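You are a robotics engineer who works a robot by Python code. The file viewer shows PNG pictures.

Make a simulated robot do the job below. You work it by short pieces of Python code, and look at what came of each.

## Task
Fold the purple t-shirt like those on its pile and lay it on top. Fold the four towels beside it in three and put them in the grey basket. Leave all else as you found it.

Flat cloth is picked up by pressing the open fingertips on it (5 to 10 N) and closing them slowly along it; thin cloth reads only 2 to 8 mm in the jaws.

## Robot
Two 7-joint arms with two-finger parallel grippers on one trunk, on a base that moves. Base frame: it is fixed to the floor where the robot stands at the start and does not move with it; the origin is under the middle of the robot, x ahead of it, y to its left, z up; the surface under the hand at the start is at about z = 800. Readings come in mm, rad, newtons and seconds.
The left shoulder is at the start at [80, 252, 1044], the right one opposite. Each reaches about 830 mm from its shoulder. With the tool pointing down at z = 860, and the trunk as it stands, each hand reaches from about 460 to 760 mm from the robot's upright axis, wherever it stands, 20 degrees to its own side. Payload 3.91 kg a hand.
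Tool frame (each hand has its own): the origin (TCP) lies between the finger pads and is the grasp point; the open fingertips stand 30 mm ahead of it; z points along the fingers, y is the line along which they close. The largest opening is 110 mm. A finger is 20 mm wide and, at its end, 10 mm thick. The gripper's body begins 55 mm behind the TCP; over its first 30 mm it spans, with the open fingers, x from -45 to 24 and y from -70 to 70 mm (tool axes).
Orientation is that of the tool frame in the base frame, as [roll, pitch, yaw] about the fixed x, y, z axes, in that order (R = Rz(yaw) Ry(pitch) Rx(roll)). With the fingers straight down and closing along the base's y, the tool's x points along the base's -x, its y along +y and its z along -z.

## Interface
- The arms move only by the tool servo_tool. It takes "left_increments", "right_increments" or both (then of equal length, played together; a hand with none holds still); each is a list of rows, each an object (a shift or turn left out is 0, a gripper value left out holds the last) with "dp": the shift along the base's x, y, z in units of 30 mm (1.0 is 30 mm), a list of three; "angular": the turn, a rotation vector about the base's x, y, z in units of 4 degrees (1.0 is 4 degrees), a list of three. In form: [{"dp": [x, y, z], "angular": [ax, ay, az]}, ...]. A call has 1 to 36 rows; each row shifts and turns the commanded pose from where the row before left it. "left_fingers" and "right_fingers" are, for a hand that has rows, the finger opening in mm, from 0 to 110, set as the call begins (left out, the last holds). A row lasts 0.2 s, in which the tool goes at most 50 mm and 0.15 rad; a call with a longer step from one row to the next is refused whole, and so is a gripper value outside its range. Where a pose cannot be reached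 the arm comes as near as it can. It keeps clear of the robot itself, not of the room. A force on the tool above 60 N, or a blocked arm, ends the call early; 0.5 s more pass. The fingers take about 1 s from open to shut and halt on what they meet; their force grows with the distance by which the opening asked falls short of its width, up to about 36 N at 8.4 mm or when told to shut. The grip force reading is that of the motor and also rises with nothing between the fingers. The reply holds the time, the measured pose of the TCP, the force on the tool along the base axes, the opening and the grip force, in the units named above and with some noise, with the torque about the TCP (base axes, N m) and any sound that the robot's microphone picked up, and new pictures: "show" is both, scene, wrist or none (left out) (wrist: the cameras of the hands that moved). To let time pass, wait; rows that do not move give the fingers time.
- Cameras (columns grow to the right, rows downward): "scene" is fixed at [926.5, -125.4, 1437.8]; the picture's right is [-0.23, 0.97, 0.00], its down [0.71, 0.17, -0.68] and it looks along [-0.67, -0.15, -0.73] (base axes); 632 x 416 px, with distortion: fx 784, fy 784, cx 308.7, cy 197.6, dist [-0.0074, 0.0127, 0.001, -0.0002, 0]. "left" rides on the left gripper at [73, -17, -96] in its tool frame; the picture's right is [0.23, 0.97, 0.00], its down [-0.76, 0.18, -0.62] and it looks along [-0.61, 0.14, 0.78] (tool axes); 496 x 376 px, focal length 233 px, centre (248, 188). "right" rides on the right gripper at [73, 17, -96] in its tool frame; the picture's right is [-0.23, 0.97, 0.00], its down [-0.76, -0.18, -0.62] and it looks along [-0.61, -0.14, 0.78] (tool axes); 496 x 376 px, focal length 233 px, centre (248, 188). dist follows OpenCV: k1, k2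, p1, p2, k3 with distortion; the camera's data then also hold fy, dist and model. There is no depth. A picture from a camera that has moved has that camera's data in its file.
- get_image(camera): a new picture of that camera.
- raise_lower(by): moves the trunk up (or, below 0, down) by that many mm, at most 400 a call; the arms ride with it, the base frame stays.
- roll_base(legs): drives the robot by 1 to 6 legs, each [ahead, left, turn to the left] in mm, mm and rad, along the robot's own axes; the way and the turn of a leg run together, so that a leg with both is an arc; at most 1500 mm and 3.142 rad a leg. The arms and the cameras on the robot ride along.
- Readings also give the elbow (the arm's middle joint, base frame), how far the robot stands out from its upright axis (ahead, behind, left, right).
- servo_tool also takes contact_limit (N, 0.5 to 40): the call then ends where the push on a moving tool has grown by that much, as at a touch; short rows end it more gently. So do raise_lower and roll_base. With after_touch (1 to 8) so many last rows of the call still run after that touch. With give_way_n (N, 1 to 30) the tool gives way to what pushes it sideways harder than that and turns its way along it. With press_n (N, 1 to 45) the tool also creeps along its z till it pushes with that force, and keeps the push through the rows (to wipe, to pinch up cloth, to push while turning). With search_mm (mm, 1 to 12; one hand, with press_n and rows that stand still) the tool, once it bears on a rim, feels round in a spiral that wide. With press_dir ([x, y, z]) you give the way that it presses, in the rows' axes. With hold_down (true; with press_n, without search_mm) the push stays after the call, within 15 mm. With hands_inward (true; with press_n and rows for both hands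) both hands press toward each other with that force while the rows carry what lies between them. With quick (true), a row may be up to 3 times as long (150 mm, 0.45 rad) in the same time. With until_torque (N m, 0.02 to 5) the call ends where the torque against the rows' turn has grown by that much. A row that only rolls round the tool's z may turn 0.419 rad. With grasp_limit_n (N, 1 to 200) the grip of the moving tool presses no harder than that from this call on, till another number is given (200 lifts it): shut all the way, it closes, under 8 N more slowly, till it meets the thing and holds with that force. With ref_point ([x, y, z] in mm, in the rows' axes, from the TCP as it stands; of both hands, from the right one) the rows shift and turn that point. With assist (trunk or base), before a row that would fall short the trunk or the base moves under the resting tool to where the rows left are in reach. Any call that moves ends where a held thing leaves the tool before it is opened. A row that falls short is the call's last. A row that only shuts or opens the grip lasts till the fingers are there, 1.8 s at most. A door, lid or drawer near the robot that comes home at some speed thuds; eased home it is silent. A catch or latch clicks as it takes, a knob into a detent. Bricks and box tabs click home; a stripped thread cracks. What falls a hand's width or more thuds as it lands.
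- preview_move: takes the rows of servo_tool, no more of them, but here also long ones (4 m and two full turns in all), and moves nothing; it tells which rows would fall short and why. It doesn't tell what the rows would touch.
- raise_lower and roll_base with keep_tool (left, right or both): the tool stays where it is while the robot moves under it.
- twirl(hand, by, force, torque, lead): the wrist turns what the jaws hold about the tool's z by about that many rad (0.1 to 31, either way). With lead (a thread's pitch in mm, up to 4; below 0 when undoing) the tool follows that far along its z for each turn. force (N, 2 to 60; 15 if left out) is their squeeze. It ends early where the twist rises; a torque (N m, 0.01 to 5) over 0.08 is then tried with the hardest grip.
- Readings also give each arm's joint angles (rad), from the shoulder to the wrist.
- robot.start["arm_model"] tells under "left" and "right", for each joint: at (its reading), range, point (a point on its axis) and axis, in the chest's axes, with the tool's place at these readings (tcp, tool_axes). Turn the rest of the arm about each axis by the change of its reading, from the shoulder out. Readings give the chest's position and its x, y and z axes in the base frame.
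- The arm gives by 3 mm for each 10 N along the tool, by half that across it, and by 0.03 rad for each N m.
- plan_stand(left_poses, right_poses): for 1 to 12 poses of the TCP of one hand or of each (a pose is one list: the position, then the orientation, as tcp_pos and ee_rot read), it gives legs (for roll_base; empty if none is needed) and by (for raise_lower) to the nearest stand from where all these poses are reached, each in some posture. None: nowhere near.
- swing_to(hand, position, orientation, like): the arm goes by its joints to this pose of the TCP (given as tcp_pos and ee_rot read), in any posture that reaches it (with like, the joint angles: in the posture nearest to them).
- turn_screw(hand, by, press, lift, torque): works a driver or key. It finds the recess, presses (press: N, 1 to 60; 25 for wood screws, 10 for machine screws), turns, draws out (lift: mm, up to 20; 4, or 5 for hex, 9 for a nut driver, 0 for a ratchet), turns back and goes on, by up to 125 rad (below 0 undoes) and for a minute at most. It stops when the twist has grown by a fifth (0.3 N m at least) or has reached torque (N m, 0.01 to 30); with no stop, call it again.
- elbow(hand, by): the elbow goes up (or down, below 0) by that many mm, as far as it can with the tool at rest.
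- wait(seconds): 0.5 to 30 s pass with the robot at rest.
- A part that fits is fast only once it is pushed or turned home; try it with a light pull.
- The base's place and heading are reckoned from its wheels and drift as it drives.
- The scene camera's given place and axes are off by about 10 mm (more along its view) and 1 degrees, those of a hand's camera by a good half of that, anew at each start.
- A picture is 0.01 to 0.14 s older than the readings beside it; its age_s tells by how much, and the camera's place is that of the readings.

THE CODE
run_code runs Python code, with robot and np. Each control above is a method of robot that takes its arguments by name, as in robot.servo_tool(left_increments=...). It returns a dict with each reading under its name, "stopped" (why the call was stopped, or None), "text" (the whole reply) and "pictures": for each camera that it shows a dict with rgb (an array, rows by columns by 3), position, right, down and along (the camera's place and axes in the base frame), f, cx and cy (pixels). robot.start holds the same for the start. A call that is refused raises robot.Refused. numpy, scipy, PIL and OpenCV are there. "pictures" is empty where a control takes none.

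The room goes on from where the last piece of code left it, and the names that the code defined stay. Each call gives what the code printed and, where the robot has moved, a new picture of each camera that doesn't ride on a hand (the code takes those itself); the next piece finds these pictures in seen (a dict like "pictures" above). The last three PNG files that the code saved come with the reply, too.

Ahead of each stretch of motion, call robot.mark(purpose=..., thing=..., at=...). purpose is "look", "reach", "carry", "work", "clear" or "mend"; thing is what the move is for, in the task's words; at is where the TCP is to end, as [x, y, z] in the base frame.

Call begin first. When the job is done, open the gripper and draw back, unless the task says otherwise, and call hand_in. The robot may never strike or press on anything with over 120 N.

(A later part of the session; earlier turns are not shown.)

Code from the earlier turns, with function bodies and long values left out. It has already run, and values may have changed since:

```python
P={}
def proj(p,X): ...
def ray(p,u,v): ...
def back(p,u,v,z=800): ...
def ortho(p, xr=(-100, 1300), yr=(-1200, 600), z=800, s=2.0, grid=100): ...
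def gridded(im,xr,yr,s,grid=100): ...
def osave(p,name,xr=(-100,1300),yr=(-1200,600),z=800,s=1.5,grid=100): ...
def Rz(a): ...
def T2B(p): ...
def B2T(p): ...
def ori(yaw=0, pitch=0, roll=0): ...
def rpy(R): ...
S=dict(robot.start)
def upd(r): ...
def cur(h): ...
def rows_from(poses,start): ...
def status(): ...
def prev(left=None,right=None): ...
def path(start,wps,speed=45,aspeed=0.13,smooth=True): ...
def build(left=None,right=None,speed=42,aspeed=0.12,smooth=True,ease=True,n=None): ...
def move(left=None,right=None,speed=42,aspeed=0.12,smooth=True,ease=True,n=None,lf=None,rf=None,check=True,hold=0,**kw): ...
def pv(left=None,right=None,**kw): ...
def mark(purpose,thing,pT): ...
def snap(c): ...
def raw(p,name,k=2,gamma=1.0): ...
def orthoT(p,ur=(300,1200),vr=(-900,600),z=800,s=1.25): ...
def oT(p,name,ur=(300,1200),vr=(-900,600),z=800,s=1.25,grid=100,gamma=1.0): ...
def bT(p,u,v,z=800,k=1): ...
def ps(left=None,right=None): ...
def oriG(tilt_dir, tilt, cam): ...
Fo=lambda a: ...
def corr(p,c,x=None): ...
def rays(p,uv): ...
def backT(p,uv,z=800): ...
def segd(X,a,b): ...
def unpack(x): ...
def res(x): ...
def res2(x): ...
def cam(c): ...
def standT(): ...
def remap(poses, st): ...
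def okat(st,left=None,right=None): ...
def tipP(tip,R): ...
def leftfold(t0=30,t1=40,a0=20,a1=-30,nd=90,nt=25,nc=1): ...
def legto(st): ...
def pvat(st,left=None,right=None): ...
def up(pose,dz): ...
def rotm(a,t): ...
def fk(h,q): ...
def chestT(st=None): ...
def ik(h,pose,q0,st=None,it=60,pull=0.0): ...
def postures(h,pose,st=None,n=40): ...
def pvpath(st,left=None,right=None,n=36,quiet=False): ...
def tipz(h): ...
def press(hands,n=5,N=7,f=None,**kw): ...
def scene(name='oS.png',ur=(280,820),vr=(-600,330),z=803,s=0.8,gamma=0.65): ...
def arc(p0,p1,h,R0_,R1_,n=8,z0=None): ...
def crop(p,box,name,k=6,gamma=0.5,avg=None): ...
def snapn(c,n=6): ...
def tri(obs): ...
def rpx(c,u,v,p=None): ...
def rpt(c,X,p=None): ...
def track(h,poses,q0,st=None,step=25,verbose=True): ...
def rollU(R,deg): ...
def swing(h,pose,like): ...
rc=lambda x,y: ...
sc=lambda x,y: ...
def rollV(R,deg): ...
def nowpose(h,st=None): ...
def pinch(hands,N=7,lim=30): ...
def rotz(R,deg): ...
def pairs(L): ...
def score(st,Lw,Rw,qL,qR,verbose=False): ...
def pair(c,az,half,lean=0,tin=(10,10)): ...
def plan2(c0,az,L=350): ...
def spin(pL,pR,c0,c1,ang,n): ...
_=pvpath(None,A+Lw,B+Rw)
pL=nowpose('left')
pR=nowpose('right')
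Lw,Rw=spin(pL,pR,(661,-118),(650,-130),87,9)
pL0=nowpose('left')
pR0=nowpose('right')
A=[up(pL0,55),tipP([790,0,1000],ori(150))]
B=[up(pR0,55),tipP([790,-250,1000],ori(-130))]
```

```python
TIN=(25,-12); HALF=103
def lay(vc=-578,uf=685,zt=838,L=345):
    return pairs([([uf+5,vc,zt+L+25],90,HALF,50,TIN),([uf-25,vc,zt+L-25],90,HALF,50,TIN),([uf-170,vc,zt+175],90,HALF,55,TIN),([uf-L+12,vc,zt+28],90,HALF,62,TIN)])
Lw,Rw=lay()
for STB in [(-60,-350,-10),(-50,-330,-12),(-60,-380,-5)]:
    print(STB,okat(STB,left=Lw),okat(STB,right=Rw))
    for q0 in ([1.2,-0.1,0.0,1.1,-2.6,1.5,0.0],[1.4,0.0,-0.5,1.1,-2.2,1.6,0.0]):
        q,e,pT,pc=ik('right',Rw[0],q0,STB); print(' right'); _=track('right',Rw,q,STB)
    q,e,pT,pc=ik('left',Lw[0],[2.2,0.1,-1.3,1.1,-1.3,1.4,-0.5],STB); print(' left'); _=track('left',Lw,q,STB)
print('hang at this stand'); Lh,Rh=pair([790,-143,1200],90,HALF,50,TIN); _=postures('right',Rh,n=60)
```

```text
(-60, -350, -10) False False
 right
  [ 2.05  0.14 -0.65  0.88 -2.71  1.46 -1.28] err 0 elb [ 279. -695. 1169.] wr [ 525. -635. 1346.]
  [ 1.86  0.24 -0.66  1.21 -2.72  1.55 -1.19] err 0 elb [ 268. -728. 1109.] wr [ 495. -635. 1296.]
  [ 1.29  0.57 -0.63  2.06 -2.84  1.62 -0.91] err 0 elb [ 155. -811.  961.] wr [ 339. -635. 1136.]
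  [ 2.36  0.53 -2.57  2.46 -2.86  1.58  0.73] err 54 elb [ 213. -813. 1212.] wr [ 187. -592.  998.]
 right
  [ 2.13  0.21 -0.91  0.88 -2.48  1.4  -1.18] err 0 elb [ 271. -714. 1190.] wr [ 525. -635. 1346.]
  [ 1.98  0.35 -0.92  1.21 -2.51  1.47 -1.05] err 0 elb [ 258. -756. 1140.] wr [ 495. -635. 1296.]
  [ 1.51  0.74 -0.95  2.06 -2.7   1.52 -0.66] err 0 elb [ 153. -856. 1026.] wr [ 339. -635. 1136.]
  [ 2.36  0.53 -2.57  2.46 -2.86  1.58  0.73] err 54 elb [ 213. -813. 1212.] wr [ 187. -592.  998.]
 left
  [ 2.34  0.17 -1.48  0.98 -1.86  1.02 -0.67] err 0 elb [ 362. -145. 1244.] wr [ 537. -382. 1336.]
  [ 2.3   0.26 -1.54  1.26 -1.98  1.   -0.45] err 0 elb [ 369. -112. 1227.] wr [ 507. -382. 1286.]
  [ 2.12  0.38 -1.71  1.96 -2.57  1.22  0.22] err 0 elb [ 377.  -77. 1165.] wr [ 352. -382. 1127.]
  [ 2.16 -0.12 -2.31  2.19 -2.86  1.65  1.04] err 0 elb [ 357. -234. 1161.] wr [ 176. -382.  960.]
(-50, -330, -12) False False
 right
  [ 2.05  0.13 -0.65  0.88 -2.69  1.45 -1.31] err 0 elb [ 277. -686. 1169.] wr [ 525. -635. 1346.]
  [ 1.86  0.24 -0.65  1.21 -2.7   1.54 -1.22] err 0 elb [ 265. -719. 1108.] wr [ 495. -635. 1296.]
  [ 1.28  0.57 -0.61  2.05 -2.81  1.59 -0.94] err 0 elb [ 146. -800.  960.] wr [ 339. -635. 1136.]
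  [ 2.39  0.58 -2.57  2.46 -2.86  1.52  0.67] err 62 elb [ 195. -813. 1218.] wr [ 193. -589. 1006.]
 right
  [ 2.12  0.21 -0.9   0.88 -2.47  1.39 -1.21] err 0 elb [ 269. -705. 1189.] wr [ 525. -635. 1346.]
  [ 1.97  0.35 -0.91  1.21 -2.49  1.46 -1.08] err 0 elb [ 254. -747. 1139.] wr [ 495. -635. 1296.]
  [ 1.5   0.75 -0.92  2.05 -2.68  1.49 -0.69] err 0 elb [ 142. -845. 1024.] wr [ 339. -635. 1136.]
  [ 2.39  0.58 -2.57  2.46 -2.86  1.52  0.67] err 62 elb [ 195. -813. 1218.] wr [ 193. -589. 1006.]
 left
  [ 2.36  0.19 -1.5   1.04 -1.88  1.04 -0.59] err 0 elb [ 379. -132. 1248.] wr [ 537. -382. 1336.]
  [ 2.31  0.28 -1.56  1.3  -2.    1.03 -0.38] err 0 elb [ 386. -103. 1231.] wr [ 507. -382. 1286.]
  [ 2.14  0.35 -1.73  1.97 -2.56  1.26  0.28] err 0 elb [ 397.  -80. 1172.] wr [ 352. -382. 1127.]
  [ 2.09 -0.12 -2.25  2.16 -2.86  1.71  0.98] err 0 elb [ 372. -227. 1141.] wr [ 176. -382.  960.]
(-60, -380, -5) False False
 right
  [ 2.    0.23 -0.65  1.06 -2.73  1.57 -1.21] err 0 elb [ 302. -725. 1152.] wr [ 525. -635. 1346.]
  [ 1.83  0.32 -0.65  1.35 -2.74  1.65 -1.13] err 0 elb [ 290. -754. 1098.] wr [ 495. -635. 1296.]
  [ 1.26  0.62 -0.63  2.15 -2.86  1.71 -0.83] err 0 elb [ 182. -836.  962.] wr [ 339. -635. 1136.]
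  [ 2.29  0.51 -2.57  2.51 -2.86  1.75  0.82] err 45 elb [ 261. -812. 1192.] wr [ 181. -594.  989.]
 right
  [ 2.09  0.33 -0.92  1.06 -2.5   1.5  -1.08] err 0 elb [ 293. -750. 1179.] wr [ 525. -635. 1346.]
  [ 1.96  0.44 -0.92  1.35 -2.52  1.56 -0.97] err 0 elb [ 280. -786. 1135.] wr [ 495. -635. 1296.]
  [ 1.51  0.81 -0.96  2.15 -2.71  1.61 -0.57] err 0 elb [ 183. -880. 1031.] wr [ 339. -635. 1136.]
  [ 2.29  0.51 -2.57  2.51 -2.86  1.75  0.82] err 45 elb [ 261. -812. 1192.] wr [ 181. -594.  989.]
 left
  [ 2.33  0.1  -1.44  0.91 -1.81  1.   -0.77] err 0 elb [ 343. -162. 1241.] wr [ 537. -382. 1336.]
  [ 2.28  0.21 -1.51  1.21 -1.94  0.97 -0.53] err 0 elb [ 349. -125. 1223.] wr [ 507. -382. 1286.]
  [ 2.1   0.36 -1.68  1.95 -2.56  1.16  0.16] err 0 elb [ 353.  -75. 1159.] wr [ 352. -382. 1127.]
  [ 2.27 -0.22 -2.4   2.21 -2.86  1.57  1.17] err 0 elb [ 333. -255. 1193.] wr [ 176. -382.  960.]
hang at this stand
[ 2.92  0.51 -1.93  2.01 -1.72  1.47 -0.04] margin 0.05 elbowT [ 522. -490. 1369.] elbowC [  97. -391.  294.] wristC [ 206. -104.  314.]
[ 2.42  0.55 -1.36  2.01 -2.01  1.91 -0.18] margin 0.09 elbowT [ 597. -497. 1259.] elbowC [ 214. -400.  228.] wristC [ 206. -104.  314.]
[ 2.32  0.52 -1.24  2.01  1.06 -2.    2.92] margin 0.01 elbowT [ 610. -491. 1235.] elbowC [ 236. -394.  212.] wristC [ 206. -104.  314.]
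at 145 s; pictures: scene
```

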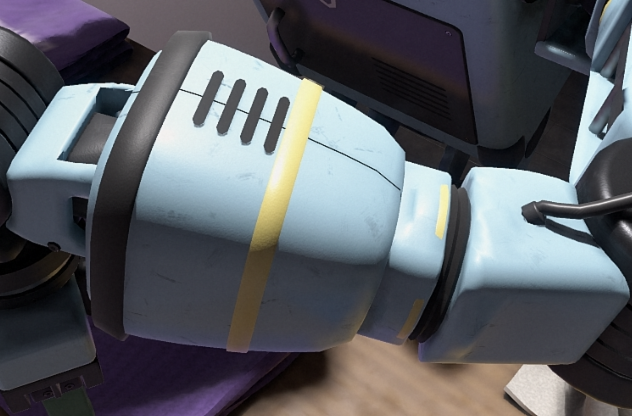

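```python
PK=pair([785,-143,813],85,HALF,0,TIN)
LIFT=pairs([([785,-143,813],85,HALF,0,TIN),([785,-143,1000],88,HALF,20,TIN),([820,-143,1205],90,HALF,45,TIN)])
print('pinch postures'); o_=postures('right',PK[1],n=120)
STB=(-60,-345,-10); Lw,Rw=lay()
print('end postures'); _=postures('right',Rw[-1],STB,n=80)
print('start postures'); _=postures('right',Rw[0],STB,n=80)
```

```text
pinch postures
[ 2.43  0.1  -2.56  1.56 -1.07  0.92 -0.42] margin 0.01 elbowT [ 637. -366. 1246.] elbowC [ 257. -270.  235.] wristC [ 483. -105.  105.]
[ 2.41  0.13 -2.52  1.56  2.02 -0.95  2.74] margin 0.05 elbowT [ 639. -375. 1239.] elbowC [ 261. -279.  230.] wristC [ 483. -105.  105.]
[ 2.13  0.37 -2.06  1.56  1.61 -1.32  2.84] margin 0.16 elbowT [ 642. -443. 1159.] elbowC [ 298. -347.  159.] wristC [ 483. -105.  105.]
[ 1.86  0.44 -1.66  1.56  1.34 -1.6   2.81] margin 0.19 elbowT [ 630. -464. 1083.] elbowC [ 322. -368.   86.] wristC [ 483. -105.  105.]
[ 1.83  0.44 -1.62  1.56 -1.83  1.63 -0.33] margin 0.37 elbowT [ 628. -465. 1075.] elbowC [ 324. -368.   78.] wristC [ 483. -105.  105.]
[ 1.54  0.4  -1.21  1.56  1.02 -1.9   2.7 ] margin 0.11 elbowT [ 606. -454. 1000.] elbowC [ 337. -357.    1.] wristC [ 483. -105.  105.]
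[ 1.48  0.38 -1.12  1.56 -2.19  1.95 -0.48] margin 0.06 elbowT [ 600. -447.  984.] elbowC [ 339. -350.  -16.] wristC [ 483. -105.  105.]
end postures
[-0.89  2.36  0.51  2.47 -0.13 -1.52 -2.54] margin 0.05 elbowT [ 160. -870. 1168.] elbowC [ 228. -477.  134.] wristC [ 282. -246.  -63.]
[ 2.19  0.85 -2.55  2.47 -0.14 -1.51 -2.62] margin 0.02 elbowT [ 145. -882. 1152.] elbowC [ 223. -491.  114.] wristC [ 282. -246.  -63.]
[ 1.82  1.06 -2.11  2.47 -0.19 -1.46 -2.93] margin 0.05 elbowT [  85. -909. 1087.] elbowC [ 204. -529.   32.] wristC [ 282. -246.  -63.]
[ 0.92  1.08 -1.11  2.47 -0.24 -1.36  2.9 ] margin 0.05 elbowT [  -1. -897.  983.] elbowC [ 173. -532. -100.] wristC [ 282. -246.  -63.]
[ 0.57  0.93 -0.71  2.47 -0.24 -1.3   2.65] margin 0.05 elbowT [ -41. -864.  930.] elbowC [ 156. -507. -168.] wristC [ 282. -246.  -63.]
[ 0.28  0.52 -0.3   2.47 -0.2  -1.19  2.15] margin 0.05 elbowT [ -95. -757.  847.] elbowC [ 128. -411. -274.] wristC [ 282. -246.  -63.]
[ 0.22 -0.38  0.15  2.47  0.02 -1.09  1.08] margin 0.03 elbowT [ -68. -481.  831.] elbowC [ 116. -134. -298.] wristC [ 282. -246.  -63.]
[ 0.2   0.16 -0.1   2.47 -0.13 -1.12  1.72] margin 0.05 elbowT [-106. -644.  815.] elbowC [ 115. -302. -317.] wristC [ 282. -246.  -63.]
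start postures
[ 2.7   0.17 -2.42  0.88  1.96 -0.81  2.13] margin 0.15 elbowT [ 222. -689. 1327.] elbowC [ 183. -288.  290.] wristC [ 433. -182.  436.]
[ 2.73 -0.37  2.54  0.88 -2.36 -0.68  1.27] margin 0.03 elbowT [ 230. -547. 1324.] elbowC [ 169. -147.  280.] wristC [ 433. -182.  436.]
[ 2.67  0.2  -2.32  0.88 -1.29  0.85 -0.99] margin 0.25 elbowT [ 224. -697. 1320.] elbowC [ 189. -296.  285.] wristC [ 433. -182.  436.]
[ 2.53  0.28 -1.94  0.88  1.49 -1.02  2.17] margin 0.44 elbowT [ 234. -721. 1287.] elbowC [ 217. -317.  262.] wristC [ 433. -182.  436.]
[ 2.3   0.3  -1.37  0.88 -2.11  1.25 -1.05] margin 0.67 elbowT [ 254. -729. 1232.] elbowC [ 260. -322.  222.] wristC [ 433. -182.  435.]
[ 2.15  0.24 -0.98  0.88  0.72 -1.38  1.98] margin 0.63 elbowT [ 268. -715. 1196.] elbowC [ 287. -306.  194.] wristC [ 433. -182.  436.]
[ 2.13  0.22 -0.92  0.88 -2.48  1.4  -1.19] margin 0.39 elbowT [ 270. -712. 1190.] elbowC [ 290. -302.  190.] wristC [ 433. -182.  436.]
[ 2.02  0.1  -0.52  0.88 -2.82  1.48 -1.35] margin 0.04 elbowT [ 282. -681. 1161.] elbowC [ 309. -269.  167.] wristC [ 433. -182.  436.]
[ 2.    0.06 -0.43  0.88  0.23 -1.49  1.75] margin 0.46 elbowT [ 285. -671. 1156.] elbowC [ 312. -259.  163.] wristC [ 433. -182.  436.]
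[ 1.98 -0.27  0.34  0.88 -0.49 -1.45  1.39] margin 0.13 elbowT [ 291. -583. 1152.] elbowC [ 305. -171.  155.] wristC [ 433. -182.  435.]
[ 1.96 -0.12 -0.02  0.88 -0.16 -1.5   1.55] margin 0.28 elbowT [ 291. -624. 1145.] elbowC [ 315. -212.  152.] wristC [ 433. -182.  436.]
at 145 s; pictures: none, as the robot has not moved
```

```python
def lay(vc=-578,uf=685,zt=838,L=345,l0=45,l1=55):
    return pairs([([uf+5,vc,zt+L+25],90,HALF,l0,TIN),([uf-25,vc,zt+L-25],90,HALF,l0,TIN),([uf-170,vc,zt+175],90,HALF,(l0+l1)/2,TIN),([uf-L+12,vc,zt+28],90,HALF,l1,TIN)])
STB=(-70,-335,-10); Lw,Rw=lay(l0=50)
stA=standT()
def tostand(pose,sa,sb):
    Rr=Rz(np.radians(sb[2]-sa[2])); return (Rr@(pose[0]-[sa[0],sa[1],0])+[sb[0],sb[1],0],Rr@pose[1])
HG=pair([650,-560,1235],90,HALF,52,TIN); HA=[tostand(p,STB,stA) for p in HG]; print('hang poses at A',HA[0][0],HA[1][0])
for h,i,q0,ql in(('right',1,[1.7,0.42,-1.45,1.56,1.2,-1.75,2.76],[1.96,-0.08,-0.1,1.0,-0.1,-1.5,1.6]),('left',0,S['left_joint angles'],None)):
    print(h); q,e,_,_=ik(h,PK[i],q0)
    o_=track(h,[PK[i],LIFT[i][1],HA[i]],q); q=o_[-1][0]
    if ql: q,e,pT,_=ik(h,HA[i],ql); print('  elbow lowered',q.round(2),e,pT[3].round(0))
    o_=track(h,[HG[i]]+(Lw,Rw)[i],q,STB); print('  min v of elbow',min(x[2][3,1] for x in o_))
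```

```text
hang poses at A [ 960.84764987  -76.22874791 1251.73936368] [ 999.23555064 -285.1797364  1253.06623385]
right
  [ 1.7   0.44 -1.44  1.56  1.2  -1.75  2.77] err 0 elb [ 620. -464. 1043.] wr [ 780. -200. 1028.]
  [ 1.98  0.51 -1.32  1.89  1.2  -1.94  2.91] err 0 elb [ 626. -486. 1131.] wr [ 709. -198. 1202.]
  [ 2.28  0.37 -1.24  1.08  0.93 -1.37  2.15] err 0 elb [ 630. -442. 1227.] wr [ 848. -274. 1367.]
  elbow lowered [ 1.92 -0.09 -0.1   1.08 -0.09 -1.63  1.59] 3.276353350545186e-05 [ 653. -317. 1132.]
  [ 1.92 -0.09 -0.1   1.08 -0.09 -1.63  1.59] err 0 elb [ 280. -622. 1132.] wr [ 480. -617. 1368.]
  [ 2.   -0.07 -0.09  0.78 -0.08 -1.45  1.58] err 0 elb [ 280. -627. 1159.] wr [ 525. -635. 1346.]
  [ 1.76 -0.06 -0.1   1.14 -0.09 -1.57  1.57] err 0 elb [ 274. -631. 1081.] wr [ 495. -635. 1296.]
  [ 1.1   0.01 -0.1   1.99 -0.09 -1.71  1.55] err 0 elb [ 167. -635.  891.] wr [ 344. -635. 1144.]
  [ 0.32  0.09 -0.04  2.44 -0.06 -1.34  1.58] err 0 elb [ -73. -620.  808.] wr [ 176. -635.  989.]
  min v of elbow -635.2676782084839
left
  [ 1.66  0.49 -1.4   1.48 -1.59  1.2  -0.77] err 0 elb [ 601.  286. 1034.] wr [ 802.   52. 1012.]
  [ 1.92  0.63 -1.29  1.89 -1.73  1.27 -0.44] err 0 elb [ 597.  328. 1118.] wr [ 724.   55. 1187.]
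  [ 2.29  0.2  -1.28  1.14 -2.04  1.17 -0.62] err 0 elb [ 632.  194. 1232.] wr [ 812.  -23. 1358.]
  [ 2.29  0.2  -1.28  1.14 -2.04  1.17 -0.62] err 0 elb [ 357. -117. 1232.] wr [ 493. -364. 1358.]
  [ 2.26  0.07 -1.28  0.85 -2.    1.08 -0.77] err 0 elb [ 354. -161. 1223.] wr [ 537. -382. 1336.]
  [ 2.18  0.19 -1.34  1.16 -2.11  1.09 -0.55] err 0 elb [ 365. -123. 1196.] wr [ 507. -382. 1286.]
  [ 1.96  0.34 -1.51  1.87 -2.56  1.28  0.04] err 0 elb [ 369.  -74. 1118.] wr [ 357. -382. 1134.]
  [ 2.04  0.03 -2.13  2.15 -2.86  1.55  0.82] err 0 elb [ 362. -172. 1126.] wr [ 189. -382.  980.]
  min v of elbow -172.0797993792212
at 145 s; pictures: none, as the robot has not moved
```

```python
PK=pair([775,-143,813],85,HALF,0,TIN)
mark('reach','folded t-shirt, fold edge',PK[1][0])
swing('right',up(PK[1],90),[1.9,0.45,-1.45,1.6,1.2,-1.8,2.76])
move(left=[up(PK[0],60)],right=[up(PK[1],60)],lf=48,rf=48); status()
snapn('left',4); snapn('right',4); raw(P['left'],'left.png',gamma=0.6); raw(P['right'],'right.png',gamma=0.6)
a=orthoT(cam('left'),(700,860),(-140,40),818,0.3); b=orthoT(cam('right'),(700,860),(-320,-140),818,0.3)
gridded((255*(np.hstack([a,b])/255.)**0.6).astype('uint8'),(700,860),(-320,40),0.3,20).save('oL.png')
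```

```text
t 152.7 stopped None base [193.0, -193.6, -0.395] trunk [-404.0, 111.0] out [590.0, 290.0, 470.0, 440.0]
left T [785.9 -27.5 900.6] F [0.1 0.3 0.1] w 48.0 g 0.1 q [1.724, 0.525, -1.333, 1.587, -1.569, 1.3, -0.675] elb [ 603.  297. 1056.]
right T [ 767.4 -239.4  901.7] F [-0.2  0.5  0.1] w 48.2 g 0.1 q [1.871, 0.471, -1.511, 1.648, 1.368, -1.77, 2.84] elb [ 628. -474. 1092.]
at 153 s; pictures: scene, left.png, right.png, oL.png
```

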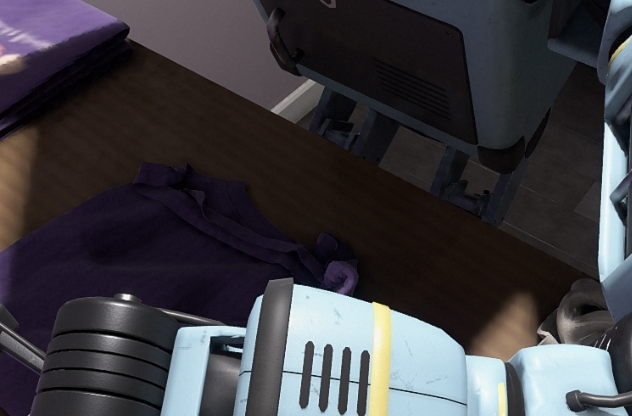

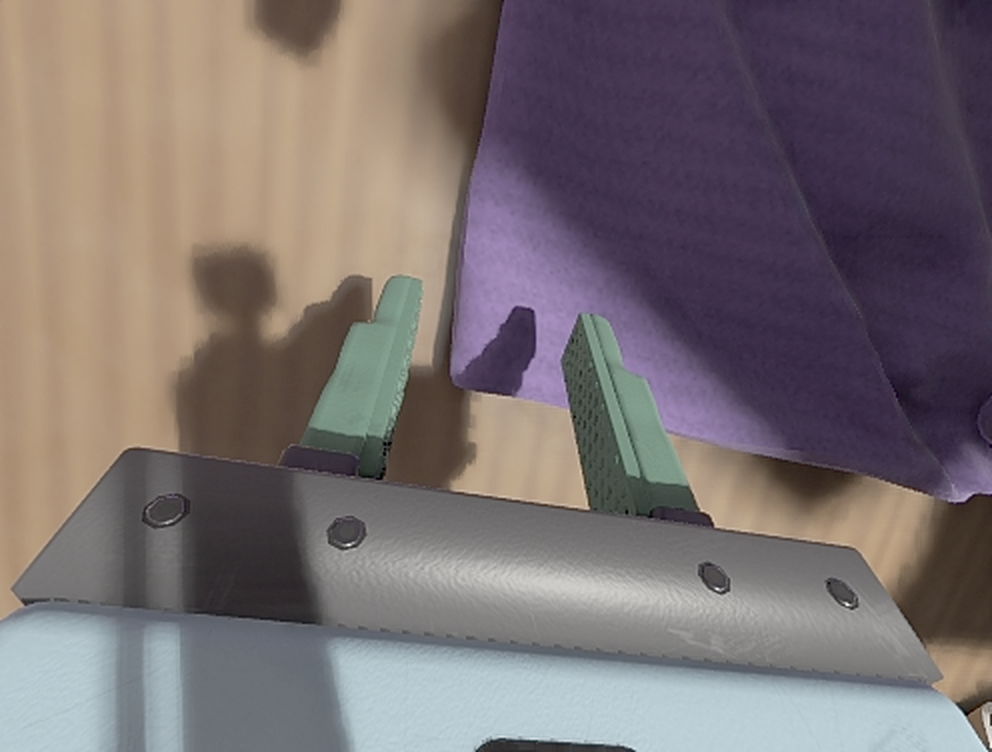

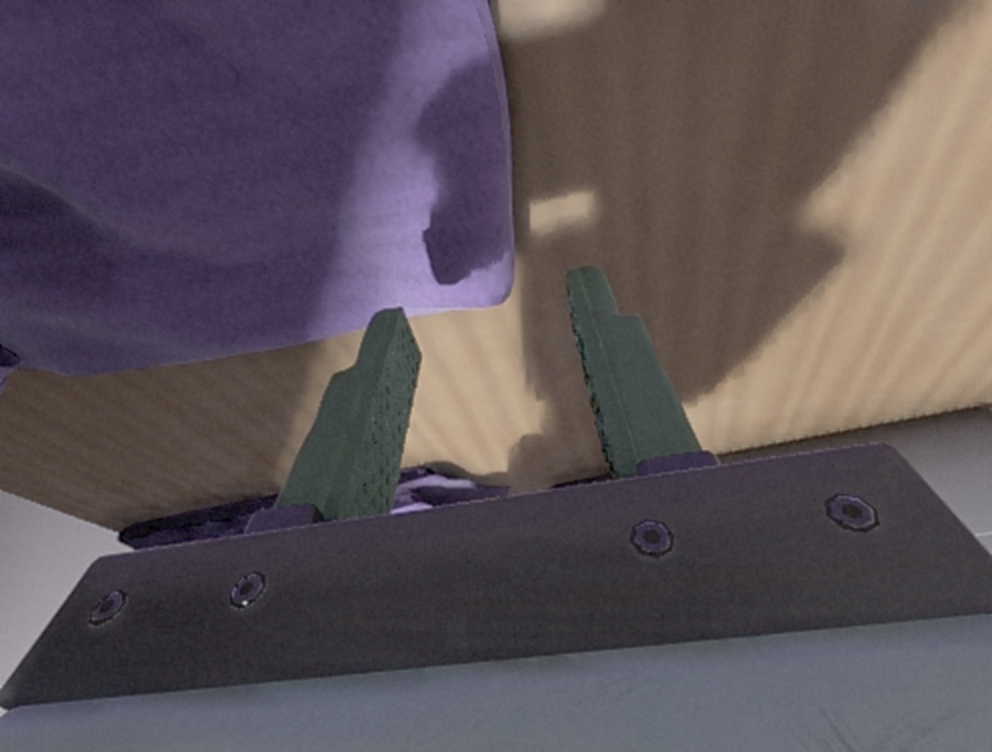

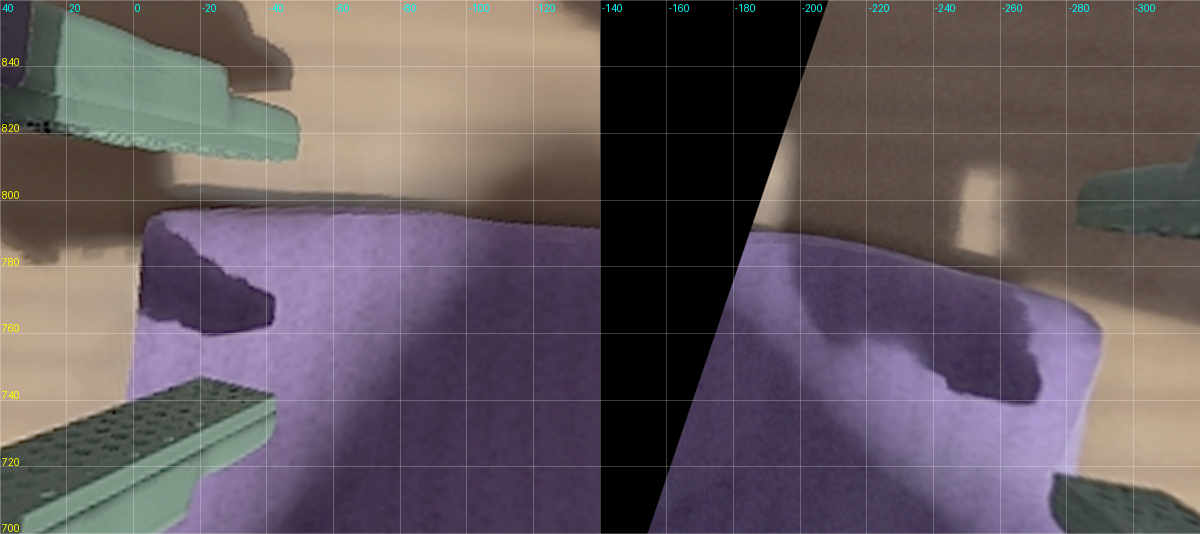

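```python
PK=pair([769,-144,816],85,HALF,0,TIN)
mark('reach','folded t-shirt, fold edge',PK[1][0])
move([up(PK[0],2)],[PK[1]],speed=18)
press(('left','right'),n=4,N=4)
press(('left','right'),n=6,N=4,f=0,grasp_limit_n=25)
snapn('left',4); snapn('right',4); raw(P['left'],'left.png',gamma=0.6); raw(P['right'],'right.png',gamma=0.6)
```

```text
press None [('left', array([777.5, -41.5, 816. ]), array([ 0.7, -0.3,  3.3]), 47.9, 0.1), ('right', array([ 759.6, -246.3,  812.8]), array([-0. ,  0.3,  2. ]), 48.0, 0.0)]
press None [('left', array([777.5, -42. , 815.6]), array([ 0.9, -0.1,  3.9]), 7.7, 23.9), ('right', array([ 759.6, -246. ,  813.3]), array([-0.9,  1.3,  4.4]), 7.8, 24.7)]
at 158 s; pictures: scene, left.png, right.png
```

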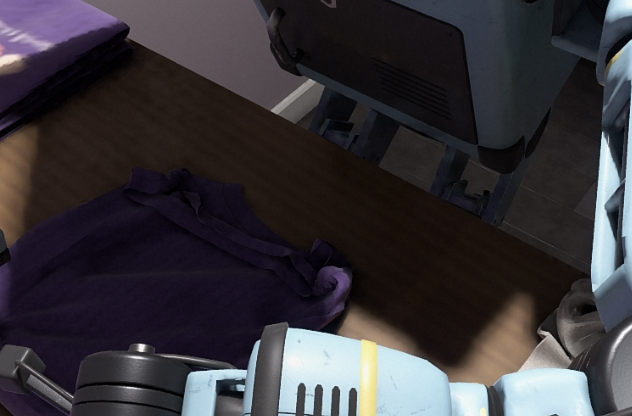

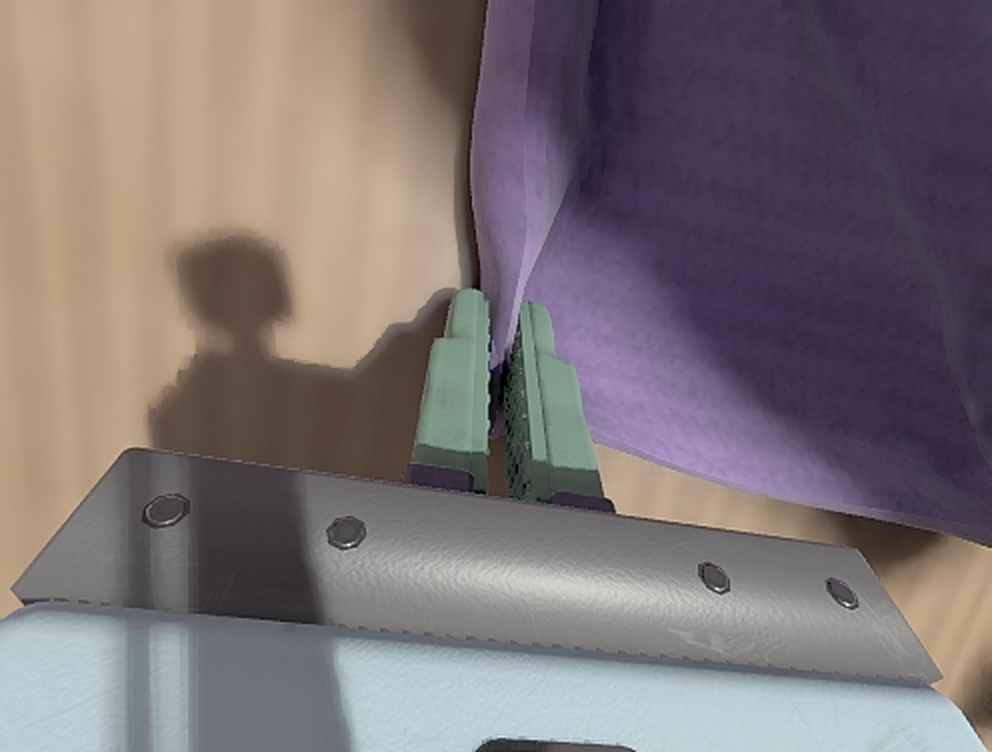

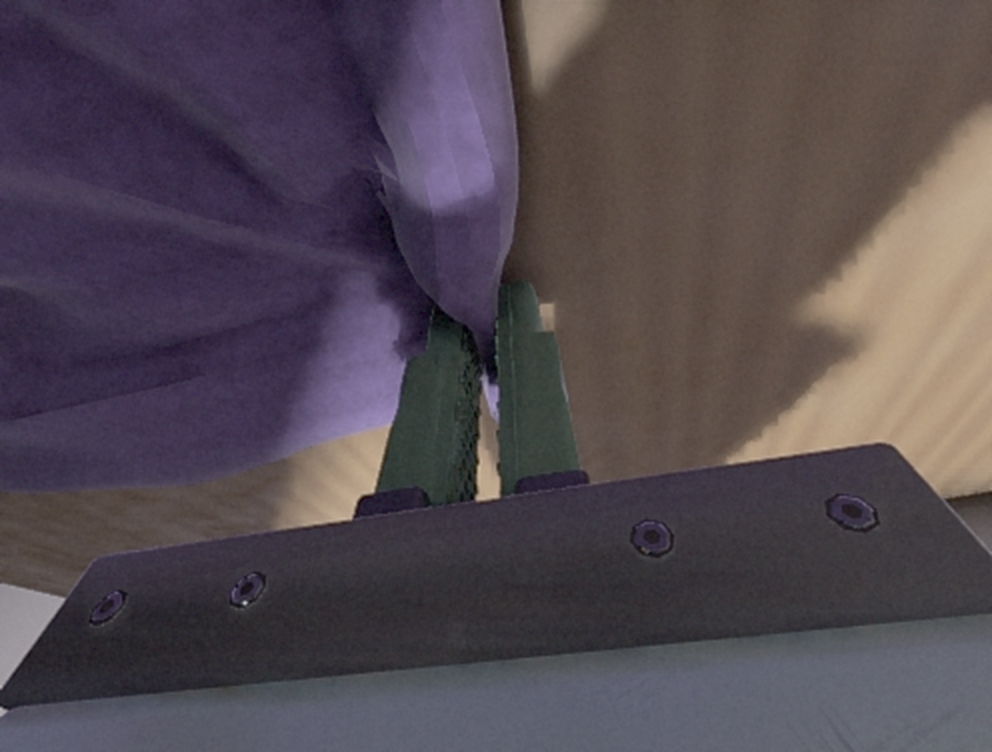

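```python
Lw,Rw=pairs([([775,-144,900],86,HALF,6,TIN),([830,-145,1060],88,HALF,26,TIN),([935,-150,1235],92,HALF,50,TIN)])
t=pv(Lw,Rw,speed=32)
if 'short' not in t:
    mark('carry','folded t-shirt, to its pile',[350,-680,885])
    move(Lw,Rw,speed=32); status()
    q,e,pT,_=ik('right',Rw[-1],[1.9,-0.05,-0.1,1.3,-0.1,-1.7,1.6]); print(q.round(2),e,pT[3])
    dz=pT[3][2]-S['right_elbow'][2]; print(dz)
    upd(robot.elbow(hand='right',by=float(dz))); status()
    snapn('left',3); snapn('right',3); raw(P['left'],'left.png',gamma=0.6); raw(P['right'],'right.png',gamma=0.6)
```

```text
16 every row is in reach
t 163.9 stopped None base [193.0, -193.7, -0.395] trunk [-404.0, 111.0] out [690.0, 290.0, 440.0, 430.0]
left T [ 909.9  -35.1 1250.9] F [ 0.3 -0.2 -0.6] w 6.9 g 30.0 q [2.225, 0.41, -1.168, 1.431, -1.927, 1.237, -0.709] elb [ 621.  262. 1212.]
right T [ 915.6 -247.2 1251.9] F [-0.3  0.1 -1.3] w 7.4 g 23.1 q [2.367, 0.405, -1.356, 1.417, 0.972, -1.641, 2.538] elb [ 620. -453. 1250.]
[ 1.83 -0.16 -0.21  1.41 -0.24 -1.96  1.73] 4.621192589053497e-06 [ 646.72163956 -289.26767472 1101.89379278]
-148.10620721955115
t 166.0 stopped None base [193.0, -193.7, -0.395] trunk [-404.0, 111.0] out [690.0, 290.0, 440.0, 310.0]
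left T [ 909.9  -35.6 1250.4] F [ 0.1 -0.1 -0.7] w 6.9 g 30.1 q [2.227, 0.412, -1.175, 1.433, -1.925, 1.23, -0.707] elb [ 620.  263. 1213.]
right T [ 914.9 -248.3 1251.8] F [-0.1  0.1 -1.2] w 7.4 g 22.7 q [1.854, -0.035, -0.374, 1.422, -0.04, -1.977, 1.88] elb [ 652. -326. 1109.]
at 166 s; pictures: scene, left.png, right.png
```

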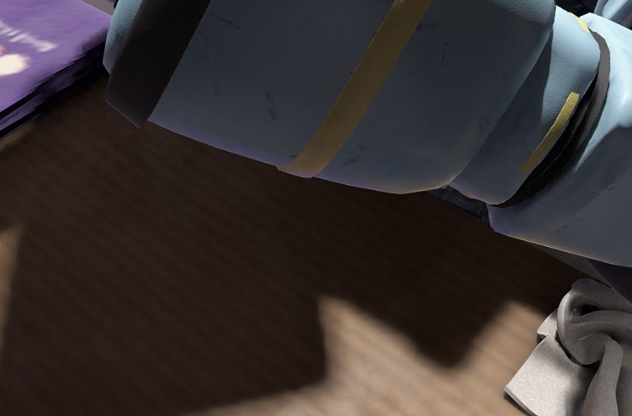

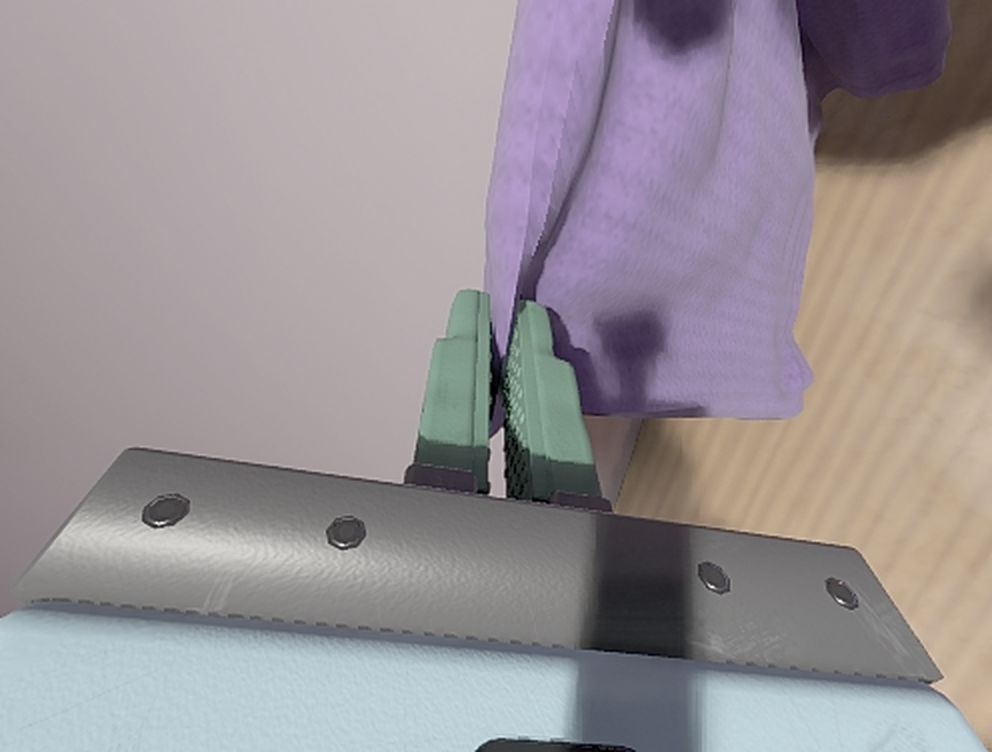

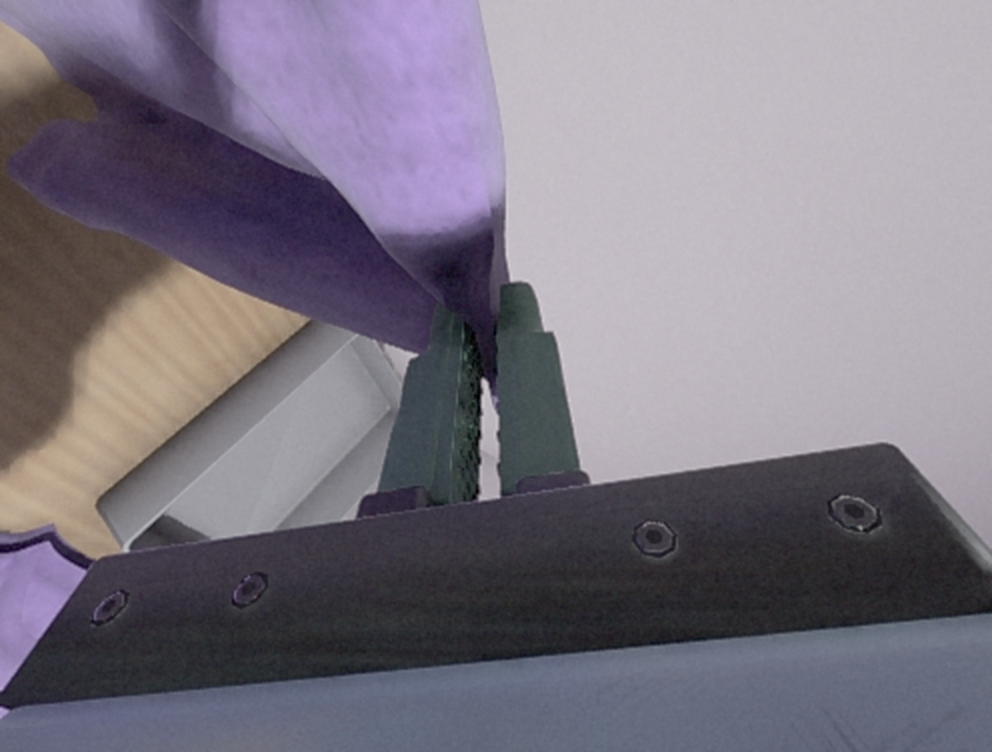

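```python
u,v,hd=standT()
r=upd(robot.roll_base(legs=[legto((-70,v-4,hd))])); status()
upd(robot.wait(seconds=0.5))
snapn('scene',4); raw(P['scene'],'scene.png',gamma=0.6)
snapn('left',3); snapn('right',3); raw(P['left'],'left.png',gamma=0.6); raw(P['right'],'right.png',gamma=0.6)
```

```text
t 171.2 stopped None base [-104.5, -67.8, -0.395] trunk [-404.0, 111.0] out [690.0, 290.0, 440.0, 310.0]
left T [ 586.2  -36.7 1250.8] F [ 0.2 -0.  -0.9] w 6.9 g 29.8 q [2.227, 0.412, -1.175, 1.433, -1.925, 1.23, -0.707] elb [ 297.  261. 1213.]
right T [ 592.2 -249.2 1252.2] F [-0.3 -0.  -1. ] w 7.4 g 23.2 q [1.854, -0.035, -0.375, 1.422, -0.038, -1.977, 1.881] elb [ 331. -329. 1109.]
at 173 s; pictures: scene, scene.png, left.png, right.png
```

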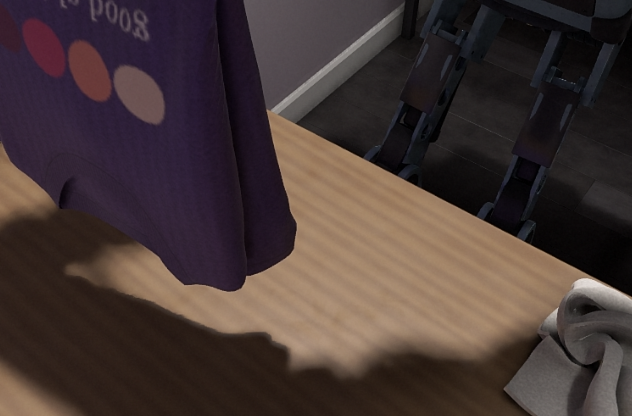

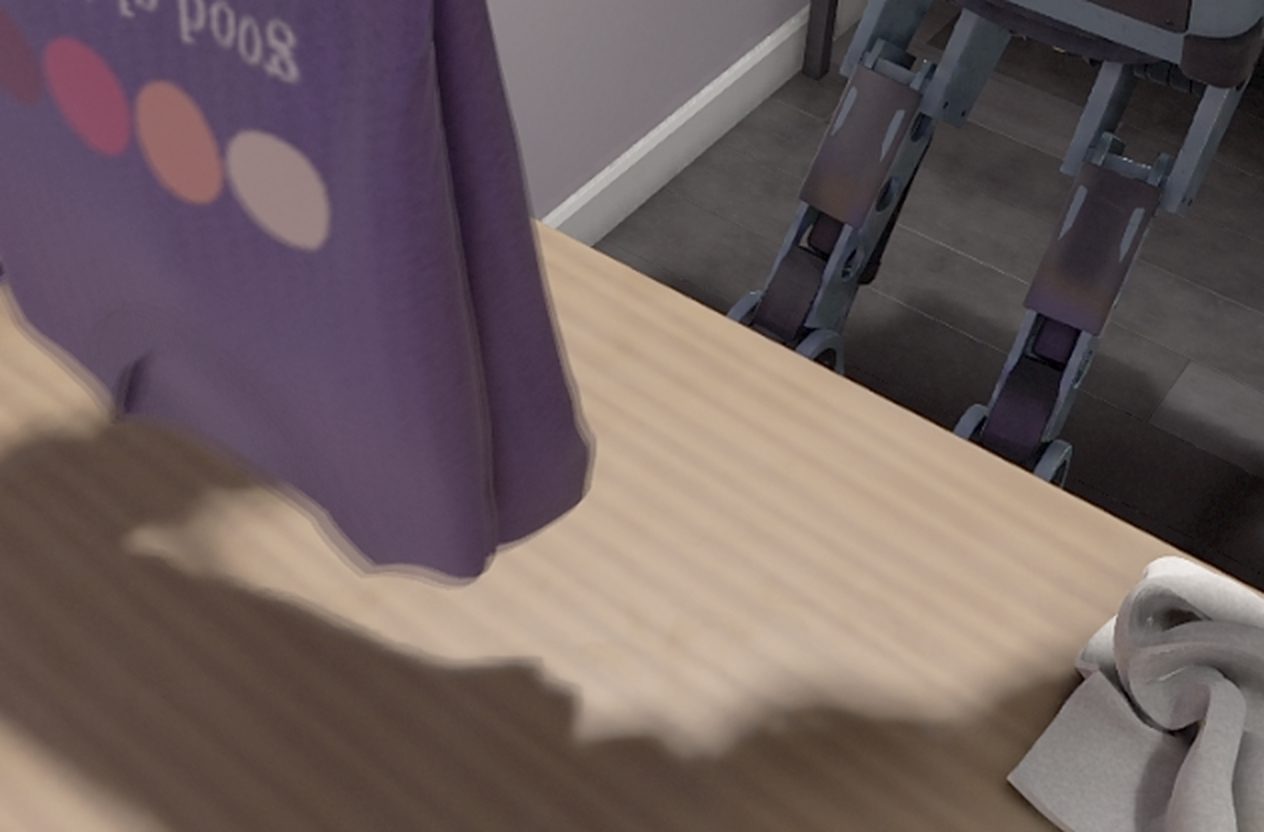

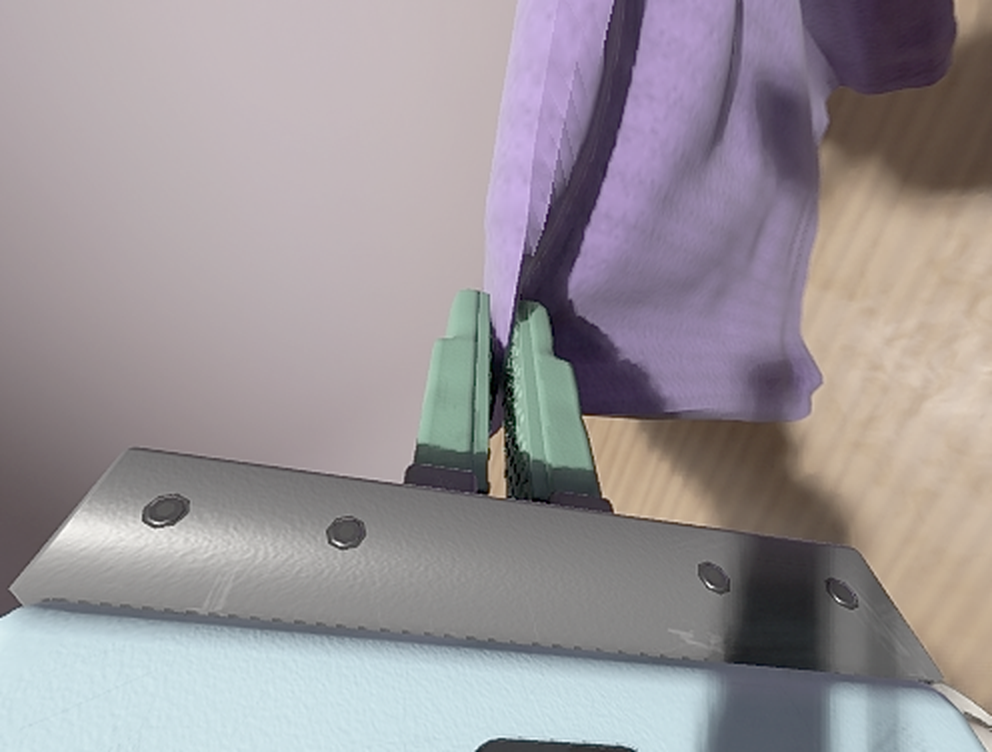

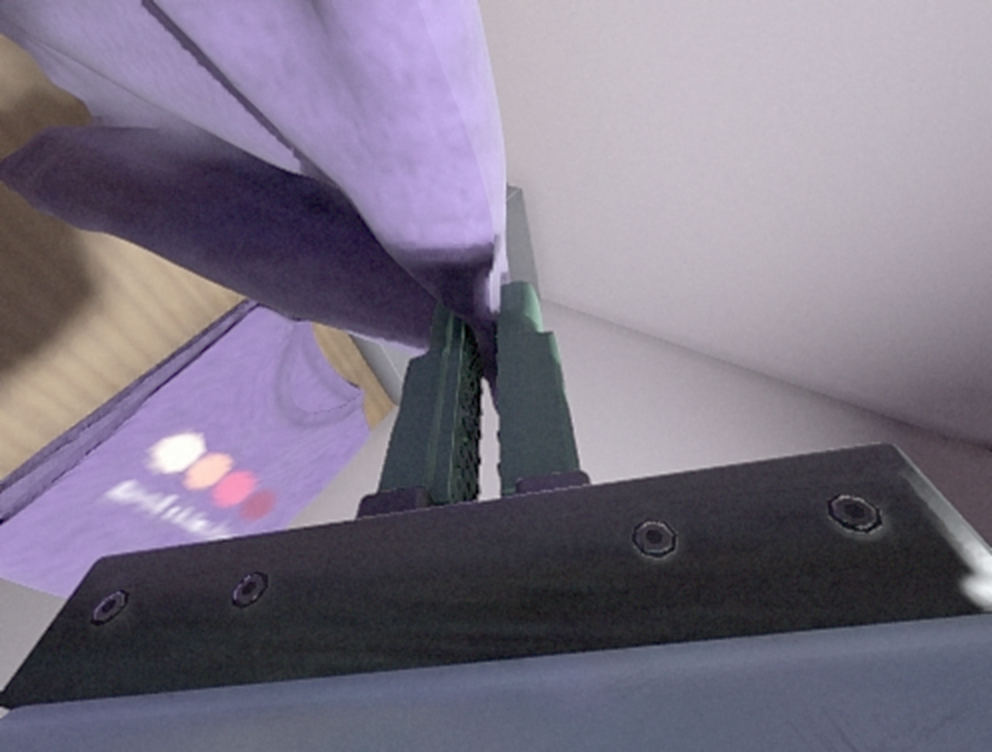

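```python
SOFF=np.array([-8,2,0.])
def atv(c,px,v):
    o_,d=rpx(c,*px); return (o_+d*(v-o_[1])/d[1]).round(0)
print('tips',tipz('left'),tipz('right'))
for v in(-5,-15,-25): print('shoulder L',atv('scene',(238,290),v))
for v in(-65,-75,-85): print('neck L',atv('scene',(183,285),v))
for v in(-220,-230,-240): print('neck R',atv('scene',(58,207),v))
print('hem L',tri([rpx('scene',293,247),rpx('left',403,208)]),tri([rpx('scene',297,222),rpx('left',411,190)]))
print('hem R',tri([rpx('left',477,15),rpx('right',1,82)]))
oT(cam('right'),'oR.png',ur=(280,760),vr=(-800,-380),z=836,s=0.6,grid=50,gamma=0.9)
```

```text
tips [ 607.84427798  -48.46950102 1232.95324075] [ 615.203951  -254.6958128 1233.1339508]
shoulder L [628.  -5. 935.]
shoulder L [618. -15. 916.]
shoulder L [608. -25. 897.]
neck L [633. -65. 897.]
neck L [625. -75. 881.]
neck L [617. -85. 864.]
neck R [ 637. -220.  896.]
neck R [ 632. -230.  884.]
neck R [ 626. -240.  873.]
hem L (array([557.2,  -7.5, 917.5]), [1.6, 1.6]) (array([547.5, -27.3, 928. ]), [14.8, 14.8])
hem R (array([ 554.2, -204.1, 1061.5]), [9.2, 9.2])
at 173 s; pictures: oR.png
```

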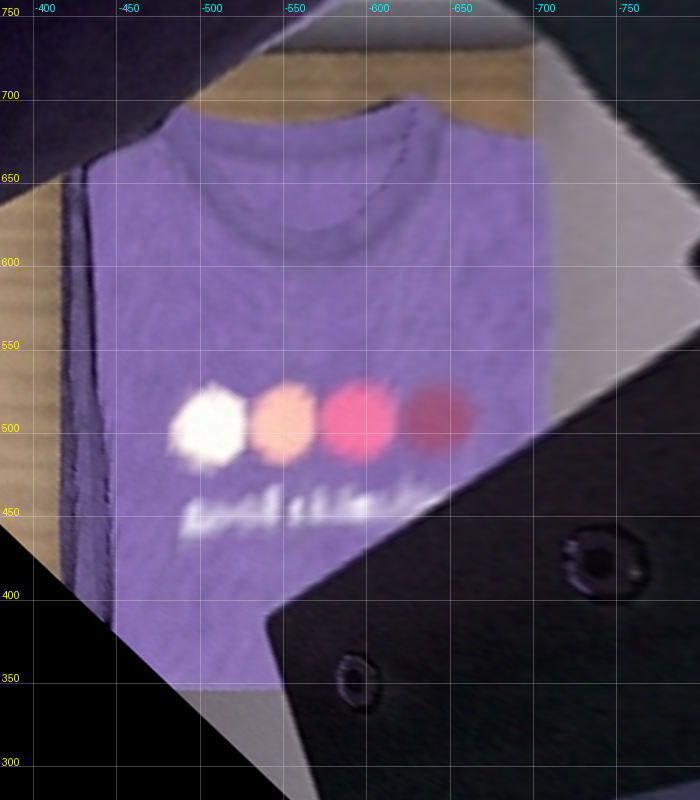

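```python
for z in(900,917,935):
    print(z,'R cam',bT(cam('right'),0,82,z).round(0),bT(cam('right'),25,63,z).round(0),bT(cam('right'),45,55,z).round(0),'L cam',bT(cam('left'),477,15,z).round(0),bT(cam('left'),470,43,z).round(0),bT(cam('left'),415,50,z).round(0),bT(cam('left'),408,105,z).round(0))
print(B2T(cam('right')['position']),B2T(cam('left')['position']))
STB=(-55,-322,-10)
Lw,Rw=pairs([([670,-562,1235],90,HALF,55,TIN),([700,-562,1200],90,HALF,58,TIN),([735,-562,1160],90,HALF,60,TIN),([680,-562,1135],90,HALF,58,TIN),([520,-562,1005],90,HALF,55,TIN),([365,-562,868],90,HALF,55,TIN)])
_=pvpath(STB,Lw,Rw)
for h,W in(('left',Lw),('right',Rw)): print(h); o_=track(h,[nowpose(h,STB)]+W,S[h+'_joint angles'],STB)
```

```text
900 R cam [ 576. -228.  900.] [ 611. -222.  900.] [ 636. -223.  900.] L cam [ 567. -285.  900.] [ 562. -250.  900.] [ 625. -244.  900.] [ 607. -163.  900.]
917 R cam [ 574. -226.  917.] [ 608. -220.  917.] [ 632. -220.  917.] L cam [ 564. -276.  917.] [ 560. -243.  917.] [ 620. -237.  917.] [ 603. -159.  917.]
935 R cam [ 573. -223.  935.] [ 605. -217.  935.] [ 628. -218.  935.] L cam [ 562. -268.  935.] [ 558. -235.  935.] [ 616. -230.  935.] [ 599. -155.  935.]
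[ 542.70712278 -162.03844289 1315.81153621] [ 507.2228798   -66.43980152 1343.57879854]
left wp rows [ 5  8 11 14 25 36]
right wp rows [ 6  9 12 15 25 36]
every row is in reach
left
  [ 2.23  0.41 -1.18  1.43 -1.92  1.23 -0.71] err 0 elb [ 372.  -33. 1213.] wr [ 483. -281. 1361.]
  [ 2.26  0.16 -1.26  1.12 -2.12  1.15 -0.61] err 0 elb [ 372. -117. 1226.] wr [ 507. -366. 1349.]
  [ 2.2   0.16 -1.3   1.08 -2.2   1.03 -0.62] err 0 elb [ 377. -119. 1203.] wr [ 531. -366. 1306.]
  [ 2.13  0.13 -1.33  0.96 -2.24  0.89 -0.67] err 0 elb [ 379. -130. 1180.] wr [ 562. -366. 1260.]
  [ 2.09  0.24 -1.35  1.29 -2.33  1.02 -0.45] err 0 elb [ 384.  -94. 1167.] wr [ 511. -366. 1241.]
  [ 1.88  0.34 -1.47  1.93 -2.66  1.33  0.02] err 0 elb [ 381.  -59. 1095.] wr [ 357. -366. 1119.]
  [ 2.04  0.04 -2.13  2.16 -2.86  1.56  0.82] err 0 elb [ 377. -157. 1127.] wr [ 202. -366.  982.]
right
  [ 1.85 -0.04 -0.38  1.42 -0.04 -1.98  1.88] err 0 elb [ 295. -618. 1109.] wr [ 432. -528. 1370.]
  [ 1.91  0.05 -0.28  1.12  0.11 -1.58  1.7 ] err 0 elb [ 291. -649. 1128.] wr [ 494. -619. 1358.]
  [ 1.85  0.04 -0.29  1.07  0.08 -1.42  1.72] err 0 elb [ 290. -646. 1107.] wr [ 518. -619. 1314.]
  [ 1.82  0.02 -0.3   0.92  0.06 -1.23  1.75] err 0 elb [ 291. -638. 1099.] wr [ 549. -619. 1268.]
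  [ 1.64  0.08 -0.3   1.3   0.07 -1.44  1.75] err 0 elb [ 274. -656. 1040.] wr [ 498. -619. 1249.]
  [ 1.08  0.24 -0.27  2.06  0.06 -1.67  1.81] err 0 elb [ 159. -689.  891.] wr [ 344. -619. 1128.]
  [ 0.36  0.39 -0.2   2.46 -0.06 -1.37  1.92] err 0 elb [ -60. -701.  829.] wr [ 189. -619.  991.]
at 175 s; pictures: scene
```

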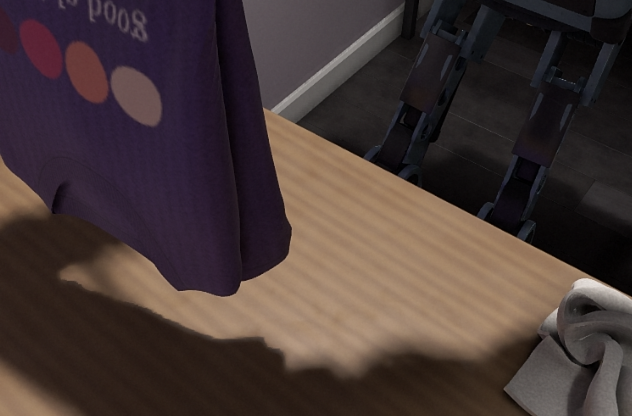

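```python
STB=(-58,-305,-12)
mark('carry','folded t-shirt, to its pile',[350,-665,885])
r=upd(robot.roll_base(legs=[legto(STB)])); print(r['stopped'],standT())
Lw,Rw=pairs([([690,-555,1240],90,HALF,55,TIN)])
move(Lw,Rw,speed=16,aspeed=0.04)
upd(robot.elbow(hand='right',by=-25)); status()
snapn('left',2); snapn('right',2); raw(P['left'],'left.png',gamma=0.7); raw(P['right'],'right.png',gamma=0.7)
oT(cam('right'),'oR.png',ur=(280,800),vr=(-850,-380),z=834,s=0.6,grid=50,gamma=0.9)
```

```text
None (np.float64(-57.78759613948513), np.float64(-309.73189007982336), np.float64(-11.908791739084874))
t 180.8 stopped None base [-176.6, -261.2, -0.618] trunk [-404.0, 111.0] out [810.0, 290.0, 350.0, 310.0]
left T [ 668.  -439.5 1255. ] F [ 0.2  0.1 -0.8] w 6.9 g 30.0 q [2.272, 0.152, -1.257, 1.014, -2.107, 1.124, -0.681] elb [ 376. -121. 1228.]
right T [ 665.8 -652.  1256.1] F [-0.2  0.  -1.2] w 7.4 g 22.5 q [2.004, -0.016, -0.269, 0.878, 0.094, -1.445, 1.674] elb [ 282. -626. 1160.]
at 181 s; pictures: scene, left.png, right.png, oR.png
```

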